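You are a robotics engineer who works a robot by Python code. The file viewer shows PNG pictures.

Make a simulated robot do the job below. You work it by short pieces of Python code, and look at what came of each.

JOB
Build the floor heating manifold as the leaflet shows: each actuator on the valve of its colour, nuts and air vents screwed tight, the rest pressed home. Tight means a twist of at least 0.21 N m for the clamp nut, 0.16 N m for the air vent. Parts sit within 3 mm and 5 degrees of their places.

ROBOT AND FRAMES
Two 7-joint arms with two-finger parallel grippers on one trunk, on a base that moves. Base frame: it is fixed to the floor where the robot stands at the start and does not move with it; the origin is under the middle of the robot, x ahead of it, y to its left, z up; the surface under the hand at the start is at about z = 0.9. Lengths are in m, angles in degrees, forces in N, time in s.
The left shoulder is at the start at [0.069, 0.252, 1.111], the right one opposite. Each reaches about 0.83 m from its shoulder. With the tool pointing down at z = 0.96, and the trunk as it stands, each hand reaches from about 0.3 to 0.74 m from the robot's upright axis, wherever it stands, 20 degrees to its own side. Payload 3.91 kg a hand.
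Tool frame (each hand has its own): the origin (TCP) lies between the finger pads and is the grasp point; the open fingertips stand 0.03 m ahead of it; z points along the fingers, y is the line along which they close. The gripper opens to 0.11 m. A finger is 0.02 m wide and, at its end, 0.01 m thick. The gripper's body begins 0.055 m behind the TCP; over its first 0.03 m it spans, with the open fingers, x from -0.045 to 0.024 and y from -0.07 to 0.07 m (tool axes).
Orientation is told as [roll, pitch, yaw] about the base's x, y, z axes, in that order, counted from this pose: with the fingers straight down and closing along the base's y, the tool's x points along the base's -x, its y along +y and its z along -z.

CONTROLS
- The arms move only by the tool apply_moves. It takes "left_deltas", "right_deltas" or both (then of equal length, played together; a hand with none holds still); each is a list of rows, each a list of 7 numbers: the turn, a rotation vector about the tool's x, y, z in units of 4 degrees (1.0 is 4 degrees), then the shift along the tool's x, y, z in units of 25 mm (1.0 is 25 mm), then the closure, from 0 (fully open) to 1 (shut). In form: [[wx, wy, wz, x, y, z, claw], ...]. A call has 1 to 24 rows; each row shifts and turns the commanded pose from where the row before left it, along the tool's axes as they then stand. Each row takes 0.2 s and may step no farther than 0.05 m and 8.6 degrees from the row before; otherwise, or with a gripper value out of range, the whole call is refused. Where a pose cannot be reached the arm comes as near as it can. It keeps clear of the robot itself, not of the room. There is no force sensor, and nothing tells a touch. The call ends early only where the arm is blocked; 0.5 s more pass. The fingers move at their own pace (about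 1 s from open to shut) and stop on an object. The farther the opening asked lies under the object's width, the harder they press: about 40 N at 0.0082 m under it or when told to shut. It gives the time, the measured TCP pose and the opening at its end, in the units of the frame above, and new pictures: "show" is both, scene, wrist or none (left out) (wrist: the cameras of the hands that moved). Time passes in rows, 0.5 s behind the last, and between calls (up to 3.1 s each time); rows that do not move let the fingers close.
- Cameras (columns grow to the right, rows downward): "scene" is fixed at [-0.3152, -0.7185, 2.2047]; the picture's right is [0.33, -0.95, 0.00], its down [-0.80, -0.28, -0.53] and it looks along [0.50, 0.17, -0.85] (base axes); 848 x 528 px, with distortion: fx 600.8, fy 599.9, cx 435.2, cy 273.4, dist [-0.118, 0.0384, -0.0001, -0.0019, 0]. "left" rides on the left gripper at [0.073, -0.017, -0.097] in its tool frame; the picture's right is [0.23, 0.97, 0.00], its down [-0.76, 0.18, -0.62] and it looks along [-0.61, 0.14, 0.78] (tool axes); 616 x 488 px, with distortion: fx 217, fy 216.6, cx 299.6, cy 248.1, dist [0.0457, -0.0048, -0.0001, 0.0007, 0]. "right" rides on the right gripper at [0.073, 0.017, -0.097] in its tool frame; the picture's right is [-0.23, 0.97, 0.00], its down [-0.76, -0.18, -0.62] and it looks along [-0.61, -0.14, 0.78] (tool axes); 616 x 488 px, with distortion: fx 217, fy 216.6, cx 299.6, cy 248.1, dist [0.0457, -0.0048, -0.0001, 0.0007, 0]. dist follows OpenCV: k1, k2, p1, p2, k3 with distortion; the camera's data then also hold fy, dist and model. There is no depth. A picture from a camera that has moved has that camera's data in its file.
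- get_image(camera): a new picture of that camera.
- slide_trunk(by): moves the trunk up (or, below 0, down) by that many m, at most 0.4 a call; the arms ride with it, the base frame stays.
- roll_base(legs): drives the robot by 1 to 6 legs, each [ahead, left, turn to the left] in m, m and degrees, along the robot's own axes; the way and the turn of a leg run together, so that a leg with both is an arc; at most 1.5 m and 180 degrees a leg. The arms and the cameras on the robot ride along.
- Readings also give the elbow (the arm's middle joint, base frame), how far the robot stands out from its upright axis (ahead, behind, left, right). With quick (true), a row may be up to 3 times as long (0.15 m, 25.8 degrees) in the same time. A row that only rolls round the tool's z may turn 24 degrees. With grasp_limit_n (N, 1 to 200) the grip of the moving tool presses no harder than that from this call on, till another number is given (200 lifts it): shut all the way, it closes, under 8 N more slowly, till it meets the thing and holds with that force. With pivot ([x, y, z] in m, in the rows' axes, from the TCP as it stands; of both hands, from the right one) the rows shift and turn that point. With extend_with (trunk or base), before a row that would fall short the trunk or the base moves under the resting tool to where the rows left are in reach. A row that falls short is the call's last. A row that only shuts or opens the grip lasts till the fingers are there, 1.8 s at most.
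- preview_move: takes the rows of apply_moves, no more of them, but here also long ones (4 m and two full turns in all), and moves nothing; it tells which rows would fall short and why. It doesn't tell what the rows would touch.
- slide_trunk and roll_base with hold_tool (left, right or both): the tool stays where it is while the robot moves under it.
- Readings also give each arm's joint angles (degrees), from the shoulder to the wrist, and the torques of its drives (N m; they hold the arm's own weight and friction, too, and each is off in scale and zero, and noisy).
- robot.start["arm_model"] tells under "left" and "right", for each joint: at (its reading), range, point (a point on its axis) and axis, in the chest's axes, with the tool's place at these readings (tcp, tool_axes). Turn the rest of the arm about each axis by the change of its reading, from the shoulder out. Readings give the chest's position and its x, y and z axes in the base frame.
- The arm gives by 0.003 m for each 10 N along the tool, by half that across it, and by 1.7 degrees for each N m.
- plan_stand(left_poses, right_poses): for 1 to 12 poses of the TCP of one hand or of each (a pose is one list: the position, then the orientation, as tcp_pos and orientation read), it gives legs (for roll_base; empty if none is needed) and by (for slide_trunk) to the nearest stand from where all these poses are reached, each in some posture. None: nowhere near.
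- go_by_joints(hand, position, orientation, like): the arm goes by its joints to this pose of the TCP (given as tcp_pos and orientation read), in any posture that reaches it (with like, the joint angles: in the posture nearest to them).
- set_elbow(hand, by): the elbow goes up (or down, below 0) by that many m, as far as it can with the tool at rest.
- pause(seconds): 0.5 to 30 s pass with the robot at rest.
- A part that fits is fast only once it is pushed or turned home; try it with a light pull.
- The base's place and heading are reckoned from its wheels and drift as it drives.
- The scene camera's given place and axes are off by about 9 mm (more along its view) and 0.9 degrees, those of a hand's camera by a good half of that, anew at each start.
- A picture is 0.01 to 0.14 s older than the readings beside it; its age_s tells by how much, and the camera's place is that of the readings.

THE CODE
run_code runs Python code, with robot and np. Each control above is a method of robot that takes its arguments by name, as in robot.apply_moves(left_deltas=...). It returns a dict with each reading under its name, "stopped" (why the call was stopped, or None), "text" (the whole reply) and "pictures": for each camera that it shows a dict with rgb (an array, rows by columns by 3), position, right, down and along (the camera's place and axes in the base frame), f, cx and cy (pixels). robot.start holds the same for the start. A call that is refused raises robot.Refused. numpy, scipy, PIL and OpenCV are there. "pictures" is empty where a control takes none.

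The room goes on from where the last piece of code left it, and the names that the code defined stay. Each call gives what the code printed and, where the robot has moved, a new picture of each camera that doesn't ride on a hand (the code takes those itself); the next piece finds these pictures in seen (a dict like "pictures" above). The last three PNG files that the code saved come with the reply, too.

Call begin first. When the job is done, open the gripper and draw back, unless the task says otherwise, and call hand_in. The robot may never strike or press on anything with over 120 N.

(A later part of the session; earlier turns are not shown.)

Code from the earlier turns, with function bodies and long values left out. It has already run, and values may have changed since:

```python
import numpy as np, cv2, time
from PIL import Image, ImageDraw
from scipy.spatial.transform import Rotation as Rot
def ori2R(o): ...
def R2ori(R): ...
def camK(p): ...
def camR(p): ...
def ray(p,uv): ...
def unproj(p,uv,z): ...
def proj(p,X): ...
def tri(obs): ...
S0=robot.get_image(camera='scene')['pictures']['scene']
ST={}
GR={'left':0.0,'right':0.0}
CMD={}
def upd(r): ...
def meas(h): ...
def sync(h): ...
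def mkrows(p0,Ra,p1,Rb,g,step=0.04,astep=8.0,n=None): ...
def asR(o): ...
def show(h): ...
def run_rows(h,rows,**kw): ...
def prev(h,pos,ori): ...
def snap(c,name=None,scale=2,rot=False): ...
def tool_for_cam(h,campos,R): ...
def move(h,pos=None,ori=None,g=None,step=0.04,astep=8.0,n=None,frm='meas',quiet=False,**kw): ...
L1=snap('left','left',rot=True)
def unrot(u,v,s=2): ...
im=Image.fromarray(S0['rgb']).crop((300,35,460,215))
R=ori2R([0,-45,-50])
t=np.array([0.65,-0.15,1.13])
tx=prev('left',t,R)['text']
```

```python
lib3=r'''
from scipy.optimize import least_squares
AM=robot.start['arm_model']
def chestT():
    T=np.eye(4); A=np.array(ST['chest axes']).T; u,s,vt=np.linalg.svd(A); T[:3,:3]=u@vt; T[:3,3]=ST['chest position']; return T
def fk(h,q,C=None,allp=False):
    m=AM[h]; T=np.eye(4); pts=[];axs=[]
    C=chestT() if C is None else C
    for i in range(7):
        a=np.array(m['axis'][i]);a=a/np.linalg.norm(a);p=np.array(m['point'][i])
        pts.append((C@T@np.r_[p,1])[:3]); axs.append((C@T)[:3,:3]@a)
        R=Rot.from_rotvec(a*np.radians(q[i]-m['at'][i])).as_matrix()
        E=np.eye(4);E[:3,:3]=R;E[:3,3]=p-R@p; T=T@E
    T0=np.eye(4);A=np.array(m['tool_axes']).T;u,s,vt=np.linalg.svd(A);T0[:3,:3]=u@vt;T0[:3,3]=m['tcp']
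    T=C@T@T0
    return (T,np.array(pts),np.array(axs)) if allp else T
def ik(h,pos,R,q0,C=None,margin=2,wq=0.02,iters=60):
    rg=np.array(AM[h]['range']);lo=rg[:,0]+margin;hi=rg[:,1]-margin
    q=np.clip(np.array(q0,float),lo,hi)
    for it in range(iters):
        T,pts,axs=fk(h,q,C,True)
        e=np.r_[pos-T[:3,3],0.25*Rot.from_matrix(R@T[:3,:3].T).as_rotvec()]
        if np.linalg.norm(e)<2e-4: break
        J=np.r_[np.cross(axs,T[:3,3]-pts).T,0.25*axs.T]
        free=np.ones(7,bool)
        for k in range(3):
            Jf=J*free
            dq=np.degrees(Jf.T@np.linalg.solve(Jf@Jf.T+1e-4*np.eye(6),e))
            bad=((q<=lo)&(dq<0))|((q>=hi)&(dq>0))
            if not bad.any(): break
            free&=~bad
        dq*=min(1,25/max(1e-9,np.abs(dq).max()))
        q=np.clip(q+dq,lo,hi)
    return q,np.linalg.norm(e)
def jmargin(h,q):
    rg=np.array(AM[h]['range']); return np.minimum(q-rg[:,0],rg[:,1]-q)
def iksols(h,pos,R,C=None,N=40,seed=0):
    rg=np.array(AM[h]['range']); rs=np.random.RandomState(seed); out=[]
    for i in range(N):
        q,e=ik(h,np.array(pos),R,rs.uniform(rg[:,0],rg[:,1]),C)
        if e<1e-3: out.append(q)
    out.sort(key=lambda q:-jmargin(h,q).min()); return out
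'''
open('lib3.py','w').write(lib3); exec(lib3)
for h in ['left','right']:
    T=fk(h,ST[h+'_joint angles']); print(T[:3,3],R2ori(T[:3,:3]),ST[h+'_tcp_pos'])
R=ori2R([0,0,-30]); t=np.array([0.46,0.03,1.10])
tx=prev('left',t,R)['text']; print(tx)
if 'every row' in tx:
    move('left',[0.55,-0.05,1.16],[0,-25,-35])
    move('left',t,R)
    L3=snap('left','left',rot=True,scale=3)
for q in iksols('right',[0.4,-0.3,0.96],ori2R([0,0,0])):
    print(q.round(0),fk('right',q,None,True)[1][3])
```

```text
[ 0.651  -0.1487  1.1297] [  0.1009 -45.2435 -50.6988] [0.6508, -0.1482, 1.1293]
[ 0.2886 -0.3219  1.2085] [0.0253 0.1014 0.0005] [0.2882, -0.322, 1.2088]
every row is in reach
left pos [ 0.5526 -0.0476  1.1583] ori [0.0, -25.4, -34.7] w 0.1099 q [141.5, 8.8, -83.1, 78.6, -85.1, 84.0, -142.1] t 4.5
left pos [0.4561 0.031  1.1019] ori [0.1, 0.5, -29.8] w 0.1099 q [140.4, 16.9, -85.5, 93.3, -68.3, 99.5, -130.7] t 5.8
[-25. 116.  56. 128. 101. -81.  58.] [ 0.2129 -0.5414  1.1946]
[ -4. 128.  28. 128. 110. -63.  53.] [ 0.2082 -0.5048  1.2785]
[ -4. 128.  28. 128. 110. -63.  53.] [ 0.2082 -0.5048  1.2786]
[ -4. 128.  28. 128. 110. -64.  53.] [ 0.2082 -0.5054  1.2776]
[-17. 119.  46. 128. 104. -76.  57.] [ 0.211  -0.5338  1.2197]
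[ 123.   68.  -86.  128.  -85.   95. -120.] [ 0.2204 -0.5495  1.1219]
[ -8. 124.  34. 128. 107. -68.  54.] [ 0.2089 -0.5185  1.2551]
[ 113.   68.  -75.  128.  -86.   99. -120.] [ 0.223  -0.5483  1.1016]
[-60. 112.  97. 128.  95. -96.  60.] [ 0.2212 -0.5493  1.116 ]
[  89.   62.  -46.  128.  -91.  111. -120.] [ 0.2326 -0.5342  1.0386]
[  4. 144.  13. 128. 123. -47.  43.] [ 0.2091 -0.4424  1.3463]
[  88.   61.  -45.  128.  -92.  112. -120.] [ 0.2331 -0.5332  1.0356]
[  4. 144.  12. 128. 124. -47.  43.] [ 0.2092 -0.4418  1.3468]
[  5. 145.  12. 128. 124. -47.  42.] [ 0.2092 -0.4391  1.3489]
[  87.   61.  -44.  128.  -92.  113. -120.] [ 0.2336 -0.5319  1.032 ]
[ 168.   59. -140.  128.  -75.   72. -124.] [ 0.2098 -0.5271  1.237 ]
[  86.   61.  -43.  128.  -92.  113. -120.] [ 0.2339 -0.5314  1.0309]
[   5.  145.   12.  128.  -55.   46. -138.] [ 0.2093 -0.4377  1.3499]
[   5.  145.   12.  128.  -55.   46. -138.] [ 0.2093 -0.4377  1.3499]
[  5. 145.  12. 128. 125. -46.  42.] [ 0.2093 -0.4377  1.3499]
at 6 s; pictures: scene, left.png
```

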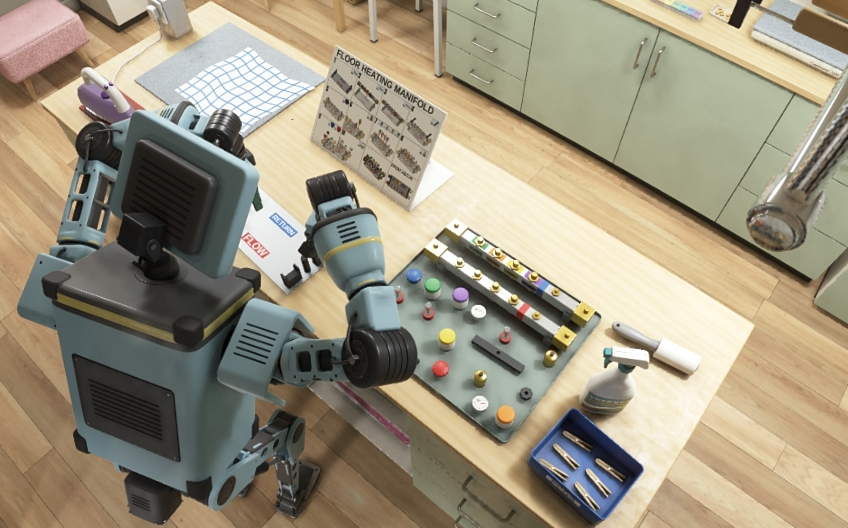

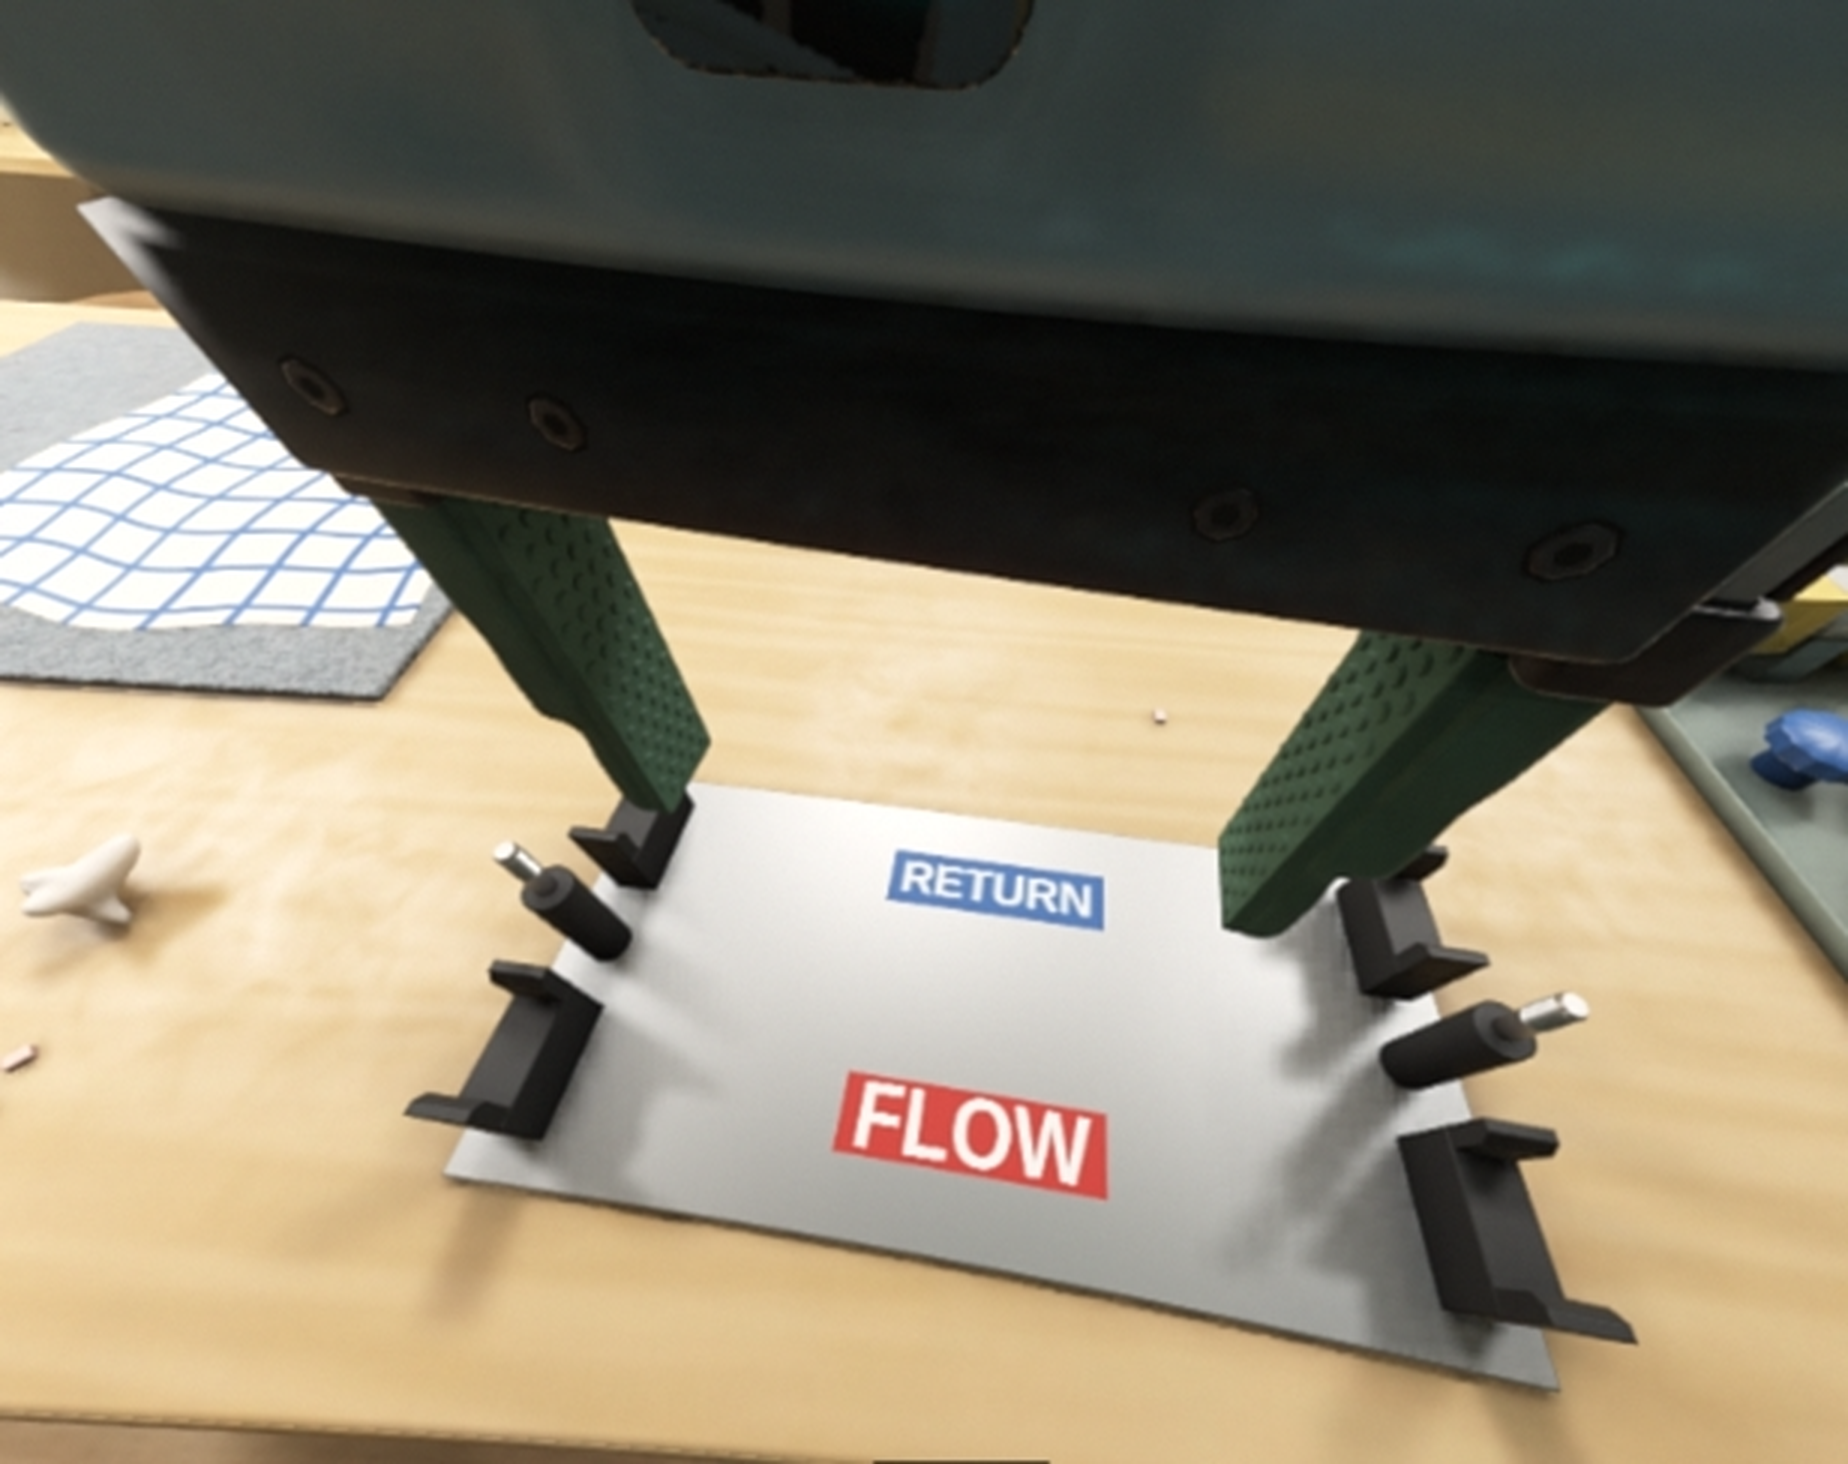

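```python
r=upd(robot.pause(seconds=1)); show('left')
for nme,uv in dict(FL=(443,1175),FR=(1560,1388),BL=(692,782),edge1=(0,1416),edge2=(800,1450)).items():
    print(nme,unproj(L3,unrot(*uv,3),0.903))
parts=dict(blue=(828,550),green=(865,571),purple=(921,590),th1=(957,623),fm1=(857,628),fm2=(797,595),fm3=(1010,676),yellow=(894,671),red=(880,737),vent1=(961,752),vent2=(1102,712),nut1=(1051,786),th2=(959,806),orange=(1011,830),strap1=(996,706),retL=(912,452),retR=(1171,622),flowL=(871,492),flowR=(1134,672))
for k,uv in parts.items():
    print(k,unproj(S0,np.array(uv)/2,0.935 if k[:3] not in('ret','flo') else 0.96))
print(unproj(S0,(1000/2,1000/2),0.9),unproj(S0,(640/2,650/2),0.9))
```

```text
left pos [0.4562 0.0307 1.102 ] ori [0.0, 0.6, -29.8] w 0.1099 q [140.4, 16.8, -85.5, 93.2, -68.2, 99.5, -130.8] t 6.8
FL [0.4586 0.2223 0.903 ]
FR [ 0.3002 -0.1205  0.903 ]
BL [0.6064 0.1284 0.903 ]
edge1 [0.4351 0.3351 0.903 ]
edge2 [0.3528 0.1081 0.903 ]
blue [ 0.4187 -0.4088  0.935 ]
green [ 0.4049 -0.4624  0.935 ]
purple [ 0.4016 -0.536   0.935 ]
th1 [ 0.372 -0.591  0.935]
fm1 [ 0.3263 -0.4797  0.935 ]
fm2 [ 0.3455 -0.3954  0.935 ]
fm3 [ 0.3244 -0.6707  0.935 ]
yellow [ 0.2864 -0.5398  0.935 ]
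red [ 0.2018 -0.5513  0.935 ]
vent1 [ 0.2142 -0.644   0.935 ]
vent2 [ 0.3142 -0.7845  0.935 ]
nut1 [ 0.2075 -0.7514  0.935 ]
th2 [ 0.152  -0.6607  0.935 ]
orange [ 0.1438 -0.7229  0.935 ]
strap1 [ 0.282  -0.6657  0.935 ]
retL [ 0.5798 -0.4658  0.96  ]
retR [ 0.4424 -0.8345  0.96  ]
flowL [ 0.503  -0.4363  0.96  ]
flowR [ 0.3632 -0.8068  0.96  ]
[-0.0275 -0.7637  0.9   ] [ 0.2281 -0.2327  0.9   ]
at 7 s; pictures: scene
```

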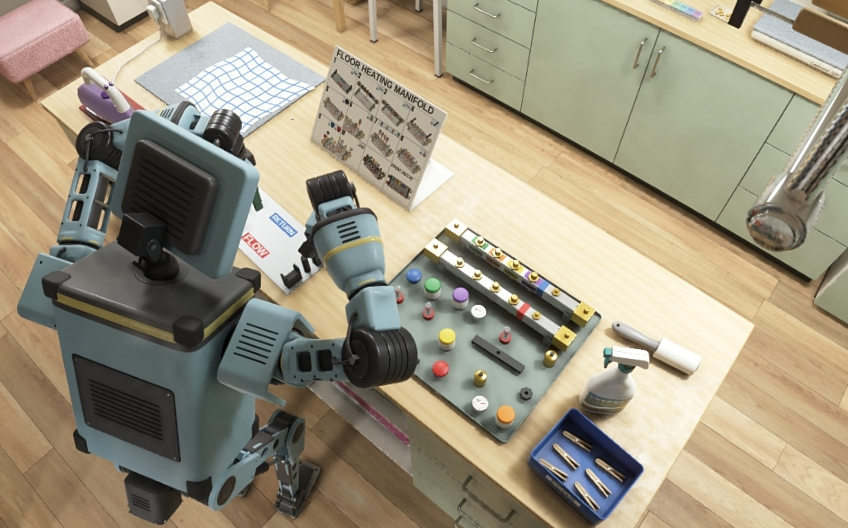

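```python
def reach(h,pos,ori):
    tx=prev(h,pos,ori)['text']
    return ('every row' in tx),tx
LV=[L3]
views=[([0.46,0.03,1.10],[0,0,-30]),([0.46,0.03,1.10],[0,0,-30]),([0.47,0.08,1.06],[0,0,-60]),([0.45,0.06,1.12],[0,0,0]),([0.46,0.08,1.08],[0,0,40]),([0.48,0.07,1.08],[0,0,80]),([0.50,0.10,1.10],[0,15,30]),([0.45,0.12,1.10],[-18,0,0]),([0.45,0.0,1.10],[10,-10,-10]),([0.42,0.05,1.08],[0,-15,-25]),([0.52,0.08,1.08],[0,12,-25])]
for p_,o_ in views:
    ok,tx=reach('left',p_,o_)
    if not ok: print('skip',p_,o_,tx); continue
    move('left',p_,o_,quiet=True); a=np.array(ST['left_tcp_pos'])-p_
    upd(robot.pause(seconds=0.5))
    print(p_,o_,'err0',a*1000,'err',(np.array(ST['left_tcp_pos'])-p_)*1000,ST['left_orientation'],ST['left_joint angles'])
    LV.append(snap('left'))
```

```text
[0.46, 0.03, 1.1] [0, 0, -30] err0 [-1.  -2.9 -0.4] err [-1.  -2.8 -0.3] [0.0, 0.0, -30.2] [140.2, 16.6, -85.5, 93.2, -69.0, 99.0, -131.3]
[0.46, 0.03, 1.1] [0, 0, -30] err0 [ 0.4 -1.3  0. ] err [ 0.4 -1.2  0.1] [0.1, -0.1, -30.0] [140.2, 16.8, -85.6, 92.9, -69.1, 99.1, -131.3]
[0.47, 0.08, 1.06] [0, 0, -60] err0 [-0.3  1.5 -0.4] err [-0.2  1.7 -0.8] [0.0, -0.4, -60.0] [134.2, 25.7, -84.8, 100.2, -74.4, 98.6, -163.6]
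[0.45, 0.06, 1.12] [0, 0, 0] err0 [-0.3 -2.2  1. ] err [-0.1 -2.3  1.4] [0.3, 0.0, -0.1] [144.6, 21.3, -87.4, 96.2, -64.7, 99.2, -102.7]
[0.46, 0.08, 1.08] [0, 0, 40] err0 [ 0.5 -0.3  0.8] err [ 1.  -0.8  0.9] [0.1, 0.2, 40.0] [144.7, 25.4, -94.7, 100.2, -65.8, 92.4, -65.7]
[0.48, 0.07, 1.08] [0, 0, 80] err0 [-0.8  3.2 -1.8] err [-0.8  3.2 -1.8] [0.0, -0.1, 80.1] [147.9, 22.4, -100.2, 95.1, -63.5, 89.4, -29.9]
[0.5, 0.1, 1.1] [0, 15, 30] err0 [-0.4 -1.4  0.6] err [-0.6 -1.4  0.5] [0.1, 15.1, 29.9] [139.7, 24.8, -90.6, 82.1, -57.0, 100.5, -88.5]
[0.45, 0.12, 1.1] [-18, 0, 0] err0 [0.4 0.3 1. ] err [ 0.7 -0.1  0.9] [-18.2, 0.0, 0.1] [136.9, 41.1, -82.2, 108.2, -64.6, 86.7, -108.9]
[0.45, 0.0, 1.1] [10, -10, -10] err0 [ 0.5 -0.3 -0.4] err [ 0.3 -0.3 -0.4] [10.3, -10.1, -10.2] [146.0, 9.4, -90.7, 95.5, -75.1, 98.7, -104.1]
[0.42, 0.05, 1.08] [0, -15, -25] err0 [ 0.7 -1.1 -3.4] err [ 0.5 -0.6 -3.3] [-0.3, -15.2, -24.6] [140.4, 27.2, -85.3, 117.2, -80.2, 87.6, -113.3]
[0.52, 0.08, 1.08] [0, 12, -25] err0 [-1.2 -0.6  0.9] err [-1.3  0.3  4. ] [-0.1, 12.0, -25.3] [139.4, 15.4, -93.8, 74.9, -64.2, 106.5, -144.0]
at 26 s; pictures: scene
```

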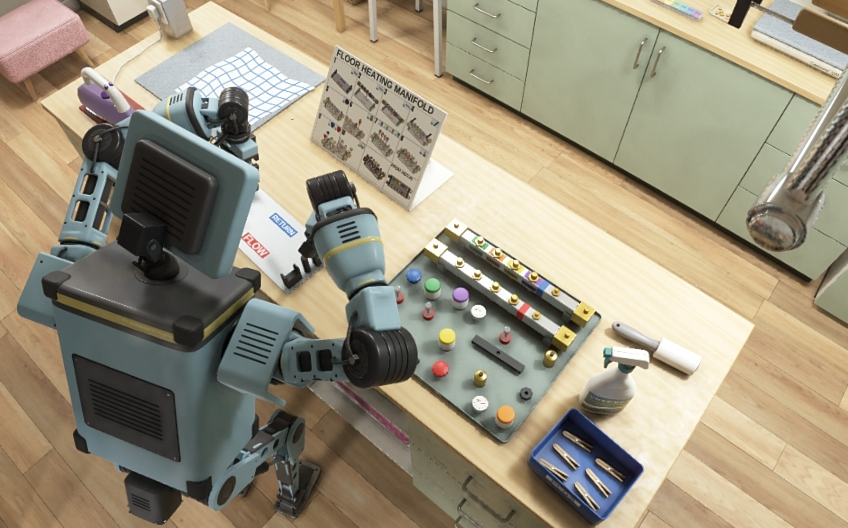

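```python
h='left'
def dmove(h,d,n=1,**kw):
    p,R=meas(h); s=R.T@np.array(d)/0.025/n
    return run_rows(h,[[0,0,0,*map(float,s),GR[h]]]*n,**kw)
move('left',[0.46,0.08,1.10],[0,0,-25])
p0=meas(h)[0]; tot=np.zeros(3)
for d in [(0,0,0),(0,0,0)]+[(0.5,0,0)]*4+[(-0.5,0,0)]*4+[(0,1,0)]*3+[(0,-1,0)]*3+[(0,0,-1)]*3+[(0,0,1)]*3+[(0,0,-30),(0,0,30),(30,0,0),(-30,0,0),(0,30,0),(0,-30,0)]:
    dmove(h,np.array(d)/1000); tot+=d
    print(tot,((meas(h)[0]-p0)*1000-tot).round(1),ST[h+'_orientation'],ST['t'])
```

```text
left pos [0.4629 0.0779 1.1004] ori [0.4, 0.1, -24.9] w 0.1099 q [144.5, 24.6, -90.9, 97.9, -65.9, 96.6, -130.4] t 27.2
[0. 0. 0.] [ 0.2 -0.2  0.3] [0.4, 0.1, -24.9] 27.6
[0. 0. 0.] [-0.1 -0.1  0.5] [0.4, 0.1, -24.9] 27.9
[0.5 0.  0. ] [-0.6  1.4  0.4] [0.4, 0.1, -24.9] 28.4
[1. 0. 0.] [-0.8  1.5 -1. ] [0.3, 0.2, -24.9] 29.1
[1.5 0.  0. ] [-1.3  1.3 -0.9] [0.3, 0.2, -24.9] 29.3
[2. 0. 0.] [-1.2  0.8 -0.9] [0.4, 0.1, -24.9] 29.8
[1.5 0.  0. ] [-1.4  1.6 -0.8] [0.4, 0.1, -24.9] 30.3
[1. 0. 0.] [-1.7  0.  -1.1] [0.4, 0.1, -24.9] 30.7
[0.5 0.  0. ] [-1.3  2.2 -1. ] [0.4, 0.1, -24.9] 31.3
[0. 0. 0.] [-0.5  2.4 -1.1] [0.4, 0.1, -24.9] 31.6
[0. 1. 0.] [-2.1 -0.4 -0.4] [0.3, 0.1, -24.9] 32.0
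[0. 2. 0.] [-1.9  0.8 -1.9] [0.5, 0.1, -24.9] 32.5
[0. 3. 0.] [-1.6  1.2  0.1] [0.3, 0.1, -24.9] 33.0
[0. 2. 0.] [-1.2  2.5 -0.2] [0.4, 0.0, -24.9] 33.5
[0. 1. 0.] [-1.2  3.5 -0.3] [0.4, 0.0, -24.9] 33.8
[0. 0. 0.] [-1.6  2.8 -1.1] [0.4, 0.0, -24.9] 34.2
[ 0.  0. -1.] [-1.7  2.4 -1.5] [0.4, 0.0, -24.9] 34.7
[ 0.  0. -2.] [-2.4  1.5 -2. ] [0.4, 0.0, -24.9] 35.3
[ 0.  0. -3.] [-2.4  1.5 -1. ] [0.4, 0.0, -24.9] 35.6
[ 0.  0. -2.] [-2.4  1.5 -2. ] [0.4, 0.0, -24.9] 35.9
[ 0.  0. -1.] [-1.6  1.4 -0.7] [0.3, 0.1, -24.8] 36.3
[0. 0. 0.] [-1.2  2.3 -1. ] [0.3, 0.1, -24.8] 36.7
[  0.   0. -30.] [-2.6  1.3 -1.2] [0.3, 0.1, -24.8] 37.4
[0. 0. 0.] [-3.7 -1.1 -2.8] [0.4, 0.1, -24.8] 38.1
[30.  0.  0.] [-1.8  0.8 -0.3] [0.3, 0.3, -24.9] 38.8
[0. 0. 0.] [-3.   1.1 -1.8] [0.4, 0.1, -24.9] 39.4
[ 0. 30.  0.] [-1.9  2.3 -2.7] [0.3, 0.0, -24.9] 40.0
[0. 0. 0.] [-2.6  3.1 -1.3] [0.4, 0.2, -24.8] 40.7
at 41 s; pictures: scene
```

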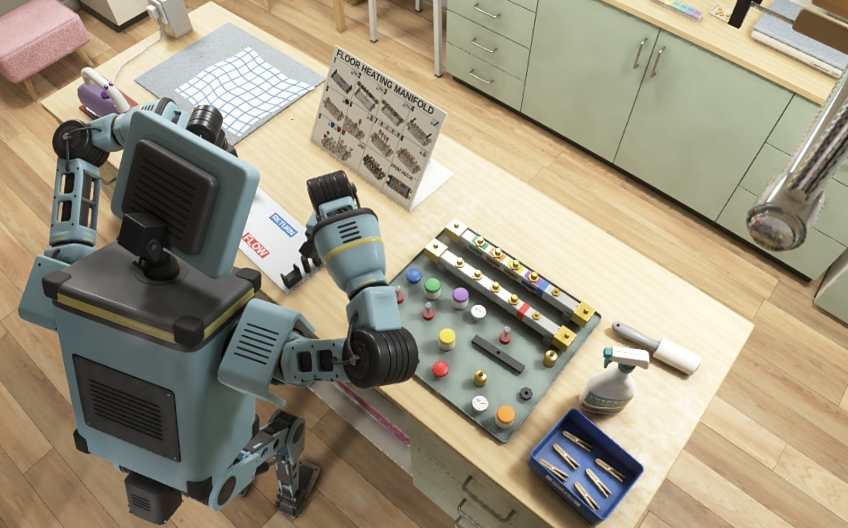

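```python
lib4=r'''
NF={'left':1,'right':1}
def sync(h): CMD[h]=meas(h); NF[h]=1
def filt(h,amin=0.12):
    NF[h]+=1; a=max(1.0/NF[h],amin)
    p,R=CMD[h]; pm,Rm=meas(h)
    CMD[h]=(p+a*(pm-p), R@Rot.from_rotvec(a*Rot.from_matrix(R.T@Rm).as_rotvec()).as_matrix())
def move(h,pos=None,ori=None,g=None,step=0.04,astep=8.0,n=None,quiet=False,free=True,extra=0,**kw):
    p0,Ra=CMD[h]
    p1=p0.copy() if pos is None else np.array(pos,float)
    Rb=Ra if ori is None else asR(ori)
    if g is not None: GR[h]=float(g)
    rows=mkrows(p0,Ra,p1,Rb,GR[h],step,astep,n)+[[0,0,0,0,0,0,GR[h]]]*extra
    r=run_rows(h,rows,**kw)
    CMD[h]=(p1,Rb)
    e=(meas(h)[0]-p1)*1000; ea=np.degrees(Rot.from_matrix(meas(h)[1]@Rb.T).as_rotvec())
    ST['err']=e; ST['erra']=ea; ST['lasttext']=r['text']
    if r['stopped'] or 'short' in r['text']:
        print('!!',r['text'][:400]); sync(h)
    elif free:
        if np.linalg.norm(e)>6: print('!! big error',e)
        filt(h)
    if not quiet: print(h,'tgt',p1.round(4),R2ori(Rb).round(1),'err',e.round(1),ea.round(1),'w',ST[h+'_gripper_width'],'q',np.round(ST[h+'_joint angles']).astype(int))
    return r
def reach(h,pos,ori):
    tx=prev(h,pos,ori)['text']
    return ('every row' in tx),tx
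def snap(c,name=None,scale=2,rot=True):
    p=robot.get_image(camera=c)['pictures'][c]
    p['st']=dict(ST); p['cam']=c
    if c in CMD: p['cmd']=(CMD[c][0].copy(),CMD[c][1].copy()); p['meas']=meas(c)
    if name:
        im=Image.fromarray(p['rgb']); im=im.resize((int(im.width*scale),int(im.height*scale)),Image.LANCZOS)
        if rot and c!='scene': im=im.rotate(180)
        im.save(name+'.png')
    return p
'''
open('lib4.py','w').write(lib4); exec(lib4)
sync('left'); sync('right')
print(reach('left',[0.40,0.40,1.15],[0,0,-25]))
move('left',[0.40,0.40,1.15],[0,0,-25])
for p_,o_ in [([0.44,0.0,1.10],[0,0,-25]),([0.44,0.0,1.10],[0,0,65]),([0.44,0.0,1.10],[0,0,-115]),([0.52,0.2,1.0],[0,0,-25])]:
    print(reach('right',p_,o_))
```

```text
(True, 'every row is in reach')
!! big error [ 5.3 -2.7 -4.8]
left tgt [0.4  0.4  1.15] [  0.   0. -25.] err [ 5.3 -2.7 -4.8] [-0.2 -0.2 -0. ] w 0.1099 q [ 155   71  -93  107  -68  116 -164]
(False, 'right hand would fall short: row 2 (row 2: joint 2 at its end (1 is at the shoulder); short by 0.127 m and 8.0 degrees; another posture of the arm reaches the last pose; with extend_with the robot looks for a place from which the rows are in reach)')
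(False, 'right hand would fall short: row 3, 4 (row 3: joint 2 at its end (1 is at the shoulder); short by 0.034 m and 6.0 degrees; another posture of the arm reaches the last pose; with extend_with the robot looks for a place from which the rows are in reach)')
(False, 'right hand would fall short: row 4, 5, 6 (row 4: joint 2 at its end (1 is at the shoulder); short by 0.008 m and 2.0 degrees; another posture of the arm reaches the last pose; with extend_with the robot looks for a place from which the rows are in reach)')
(False, 'right hand would fall short: row 2, 3, 4 (row 2: joint 2 at its end (1 is at the shoulder); short by 0.056 m and 3.0 degrees; no clear posture reaches the last pose from here; it does with the base 0.071 m ahead and 0.071 to the left; it does with the tool turned by [27.0, -13.0, 0.0] degrees about the base axes; with extend_with the robot looks for a place from which the rows are in reach)')
at 43 s; pictures: scene
```

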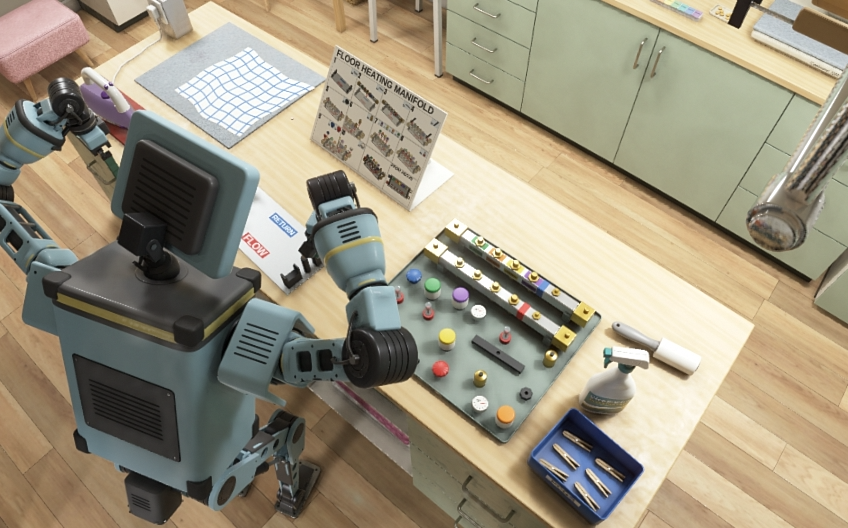

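```python
keyp={'plateC':[0.45,0.02,1.0],'plateChi':[0.45,0.02,1.12],'studR':[0.38,-0.13,0.98],'studL':[0.52,0.16,0.98],'retbar':[0.51,-0.65,0.96],'retbarhi':[0.51,-0.65,1.08],'orange':[0.144,-0.72,0.95],'fm':[0.26,-0.37,0.95],'vent2':[0.31,-0.785,0.95],'mid':[0.42,-0.3,1.12]}
for k,p_ in keyp.items():
    s=iksols('right',p_,ori2R([0,0,-25]),N=30)
    B=[q for q in s if q[2]<-20 and q[4]<0 and q[5]>0]; A=[q for q in s if q[2]>0 and q[5]<0 and q[4]>0]
    print(k)
    for nm,F in (('A',A),('B',B)):
        if F: print('  ',nm,F[0].round(0),fk('right',F[0],None,True)[1][3].round(2))
```

```text
plateC
   B [131.  10. -91.  95. -78.  91. -70.] [ 0.39 -0.28  1.18]
plateChi
   B [143.   8. -85.  86. -67.  99. -75.] [ 0.37 -0.27  1.25]
studR
   A [-57. 142.  97. 127.  99. -96. 115.] [ 0.35 -0.43  1.13]
   B [114.  36. -72. 127. -85. 104. -64.] [ 0.35 -0.43  1.09]
studL
   B [126. -21. -88.  45. -85.  94. -89.] [ 0.37 -0.11  1.15]
retbar
   A [-24. 120.  28.  55. 122. -78.   7.] [ 0.23 -0.53  1.2 ]
   B [ 129.   68.  -98.   55.  -88.   93. -168.] [ 0.22 -0.55  1.13]
retbarhi
   A [-16. 127.  28.  45. 124. -93.   3.] [ 0.24 -0.51  1.24]
orange
   A [ -44.   54.   91.   96.   81. -106.   -6.] [-0.09 -0.54  1.06]
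   B [ 58. 134. -76.  96. -48.  56. 159.] [-0.02 -0.51  1.3 ]
fm
vent2
   A [-36.  86.  75.  60.  84. -97. -10.] [ 0.08 -0.59  1.1 ]
   B [ 22. 113. -33.  60. -47.  71. 162.] [ 0.11 -0.57  1.22]
mid
   A [-12. 122.  66. 112. 120. -98.  76.] [ 0.21 -0.52  1.25]
   B [ 153.   60.  -96.  112.  -65.  105. -100.] [ 0.23 -0.53  1.22]
at 43 s; pictures: none, as the robot has not moved
```

```python
r=upd(robot.slide_trunk(by=0.08)); print(r['text'])
sync('left');sync('right')
print(fk('right',ST['right_joint angles'],None,True)[1][1])
```

```text
t: 44.6
left_tcp_pos: [0.4021, 0.3987, 1.2285]
left_orientation: [-0.2, -0.2, -25.0]
left_gripper_width: 0.1099
left_joint angles: [142.7, 68.6, -91.3, 103.5, -70.2, 114.9, -165.7]
left_joint torques: [11.47, -6.49, 8.49, -3.04, 0.21, 0.26, -0.03]
left_elbow: [0.1685, 0.5494, 1.2793]
right_tcp_pos: [0.2886, -0.3215, 1.2881]
right_orientation: [0.0, -0.1, 0.0]
right_gripper_width: 0.11
right_joint angles: [28.2, 130.5, 26.2, 118.9, 142.1, -95.4, 38.4]
right_joint torques: [6.85, 8.09, 5.09, -4.97, 0.14, -0.12, -0.02]
right_elbow: [0.039, -0.4962, 1.4258]
trunk travel left (down, up): [-0.455, 0.059]
robot x, y, heading: [0.0017, -0.0016, 0.1]
stands out: [0.454, 0.28, 0.618, 0.578]
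chest position: [0.025, 0.0009, 1.2045]
chest axes: [[0.9402, 0.0, -0.3406], [0.0, 1.0, 0.0], [0.3406, 0.0, 0.9402]]
[ 0.0438 -0.2511  1.1977]
at 45 s; pictures: scene
```

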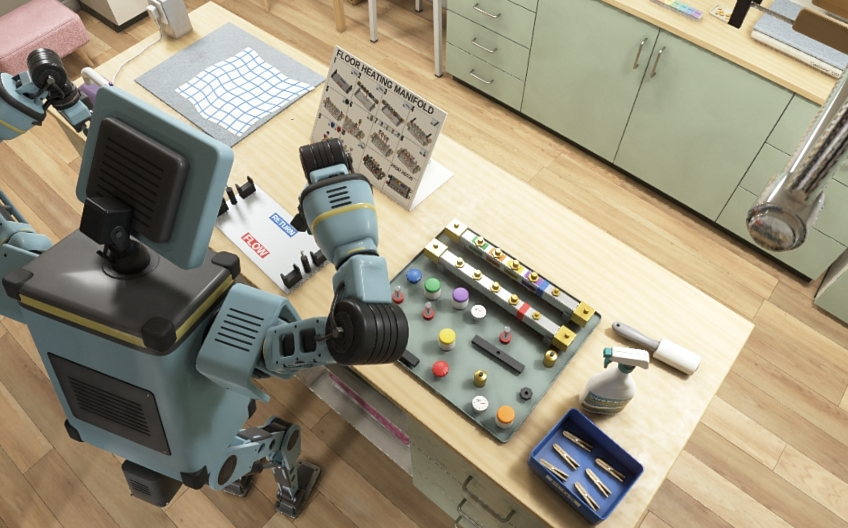

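```python
def famB(h,p_,o_,N=30):
    s=iksols(h,p_,asR(o_),N=N)
    return [q for q in s if q[2]<-20 and q[4]<0 and q[5]>0]
for k,p_ in keyp.items():
    B=famB('right',p_,[0,0,65])
    print(k,[(q.round(0)) for q in B[:2]])
B=famB('right',[0.42,-0.28,1.22],[0,0,20]); print(B[:3])
```

```text
plateC [array([ 100.,    9.,  -79.,   92., -100.,   99., -164.]), array([  91.,    7.,  -68.,   92., -110.,  109., -167.])]
plateChi [array([ 119.,    9.,  -83.,   88.,  -81.,   99., -164.]), array([ 160.,   -5., -135.,   88.,  -28.,   61.,  169.])]
studR [array([ 127.,   34., -115.,  123.,  -86.,   70., -160.]), array([  91.,   37.,  -74.,  123., -101.,  102., -162.])]
studL []
retbar [array([ 123.,   58., -132.,   44.,  -62.,   74.,   95.]), array([ 123.,   58., -133.,   44.,  -61.,   74.,   95.])]
retbarhi [array([121.,  61., -95.,  43., -90.,  97.,  97.]), array([ 138.,   57., -136.,   43.,  -64.,   87.,   95.])]
orange [array([106., 122., -99.,  93., -89.,  78.,  86.]), array([ 111.,  122., -100.,   93.,  -91.,   81.,   86.])]
fm []
vent2 [array([104.,  89., -96.,  53., -83.,  80.,  79.]), array([ 89.,  88., -81.,  53., -83.,  80.,  79.])]
mid [array([126.,  61., -89., 115., -77., 100., 170.])]
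[array([ 156.6646,   52.1026, -112.681 ,  106.1621,  -59.4593,   97.5373, -149.5982]), array([ 146.467 ,   53.8689,  -99.2477,  106.1636,  -63.5202,  103.5536, -146.2752]), array([ 135.6538,   54.1179,  -85.2182,  106.1691,  -67.3159,  109.763 , -143.3081])]
at 45 s; pictures: none, as the robot has not moved
```

```python
try:
    r=upd(robot.go_by_joints(hand='right',position=[0.42,-0.28,1.25],orientation=[0,0,20],like=[146,54,-99,106,116,-103.5,34]))
    print(r['text'])
except robot.Refused as e: print('refused',e)
sync('right'); sync('left')
```

```text
t: 50.1
left_tcp_pos: [0.4025, 0.3976, 1.2282]
left_orientation: [-0.1, 0.0, -24.9]
left_gripper_width: 0.1099
left_joint angles: [123.9, 68.5, -78.6, 103.9, -75.3, 115.6, -165.4]
left_joint torques: [11.98, -3.39, 8.44, -2.34, 0.1, 0.18, -0.08]
left_elbow: [0.1746, 0.5504, 1.2762]
right_tcp_pos: [0.4205, -0.2794, 1.2503]
right_orientation: [0.0, -0.1, 20.0]
right_gripper_width: 0.11
right_joint angles: [123.2, 51.7, -75.0, 103.3, 108.8, -114.9, 37.2]
right_joint torques: [14.93, -2.47, 7.1, -1.38, -0.04, 0.07, -0.04]
right_elbow: [0.2464, -0.4982, 1.3001]
trunk travel left (down, up): [-0.455, 0.059]
robot x, y, heading: [0.0016, -0.0016, 0.1]
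stands out: [0.471, 0.28, 0.621, 0.569]
chest position: [0.0125, 0.0005, 1.2306]
chest axes: [[0.9637, 0.0, -0.267], [0.0, 1.0, -0.0001], [0.267, 0.0001, 0.9637]]
at 50 s; pictures: scene
```

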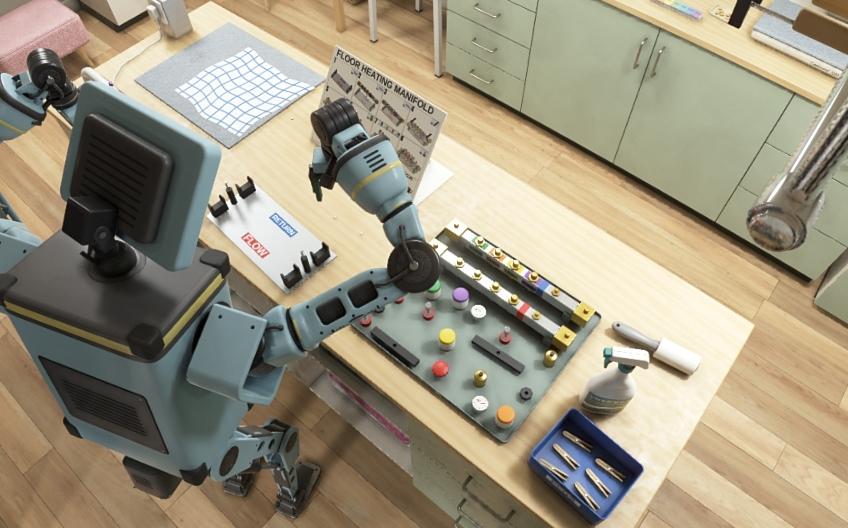

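```python
move('left',[0.38,0.42,1.15],[0,0,10])
move('right',[0.43,-0.15,1.15],[0,0,10])
RV=[]
views=[([0.44,0.0,1.10],[0,0,-25]),([0.44,0.02,1.04],[0,0,-25]),([0.42,-0.04,1.06],[0,0,-60]),([0.44,0.0,1.10],[0,0,10]),([0.44,0.0,1.05],[0,0,65]),([0.43,-0.04,1.12],[0,0,65]),([0.44,0.02,1.06],[0,0,110]),([0.44,0.02,1.06],[0,0,155]),([0.44,0.0,1.08],[15,0,110]),([0.44,-0.03,1.08],[0,-18,65]),([0.45,0.04,1.08],[0,12,65]),([0.47,-0.02,1.08],[18,0,30]),([0.42,0.02,1.08],[-12,0,20]),([0.42,0.0,1.07],[0,-18,-25]),([0.47,0.0,1.08],[12,10,-25])]
for p_,o_ in views:
    ok,tx=reach('right',p_,o_)
    if not ok: print('skip',p_,o_,tx); continue
    move('right',p_,o_,extra=2)
    RV.append(snap('right'))
print(ST['chest position'])
Image.fromarray(np.vstack([np.hstack([v['rgb'][:330][::-1,::-1] for v in RV[i:i+3]]) for i in (0,3,6,9)])).save('a.png')
```

```text
left tgt [0.38 0.42 1.15] [ 0.  0. 10.] err [-2.4  0.1 -1.4] [ 0.  -0.2 -0.1] w 0.1099 q [ 116   79  -82  114  -80  106 -133]
right tgt [ 0.43 -0.15  1.15] [ 0.  0. 10.] err [-1.1  1.5  0.6] [-0.3  0.   0.1] w 0.11 q [124  37 -90 108 106 -96  62]
right tgt [0.44 0.   1.1 ] [  0.   0. -25.] err [ 2.8 -2.8 -1.2] [-0.  -0.1 -0.1] w 0.11 q [123  13 -94  94 104 -89 105]
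right tgt [0.44 0.02 1.04] [  0.   0. -25.] err [-1.9 -1.  -1.5] [-0.  -0.1 -0. ] w 0.11 q [119  10 -96  94  99 -85 108]
right tgt [ 0.42 -0.04  1.06] [  0.   0. -60.] err [-0.2  0.1 -1.3] [ 0.1  0.  -0.2] w 0.11 q [123  21 -97 106 102 -85 144]
right tgt [0.44 0.   1.1 ] [ 0.  0. 10.] err [-0.7  0.6  0.9] [ 0.2 -0.1  0. ] w 0.11 q [122  14 -89  95 103 -92  72]
right tgt [0.44 0.   1.05] [ 0.  0. 65.] err [-1.6 -1.  -0.8] [ 0.2  0.4 -0.1] w 0.11 q [116  14 -90  97  96 -91  18]
right tgt [ 0.43 -0.04  1.12] [ 0.  0. 65.] err [-0.5  0.2  0.6] [ 0.2  0.4 -0.3] w 0.11 q [122  20 -85 101 104 -96  17]
right tgt [0.44 0.02 1.06] [  0.   0. 110.] err [-1.4  0.  -0.3] [ 0.   0.  -0.1] w 0.11 q [115  10 -88  94  96 -93 -26]
right tgt [0.44 0.02 1.06] [  0.   0. 155.] err [-0.4 -0.3  1.8] [-0.   0.2 -0.1] w 0.11 q [114  10 -86  94  95 -95 -71]
right tgt [0.44 0.   1.08] [ 15.   0. 110.] err [-0.4 -1.4  1.2] [0.2 0.2 0.1] w 0.11 q [ 116    9  -87   83  108 -103  -34]
right tgt [ 0.44 -0.03  1.08] [  0. -18.  65.] err [-0.7  0.8 -0.1] [0.4 0.  0.1] w 0.11 q [116  28 -86 111  92 -77  19]
right tgt [0.45 0.04 1.08] [ 0. 12. 65.] err [-2.3  0.4  0.4] [-0.  -0.1 -0.1] w 0.11 q [ 122   -1  -94   77  105 -101   13]
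right tgt [ 0.47 -0.02  1.08] [18.  0. 30.] err [-1.   1.9 -0.1] [-0.1 -0.4  0.3] w 0.11 q [116  21 -88  91 109 -83  39]
right tgt [0.42 0.02 1.08] [-12.   0.  20.] err [ 0.  -0.2  0.5] [0.1 0.  0. ] w 0.11 q [127   4 -97  94 102 -95  68]
right tgt [0.42 0.   1.07] [  0. -18. -25.] err [-0.8 -0.7  0.4] [ 0.3  0.1 -0. ] w 0.11 q [ 129   10 -102  107   92  -86  121]
right tgt [0.47 0.   1.08] [ 12.  10. -25.] err [0.4 1.1 1. ] [-0.1  0.   0.1] w 0.11 q [118  19 -91  92 106 -79  98]
[0.0234, 0.0005, 1.211]
at 78 s; pictures: scene, a.png
```

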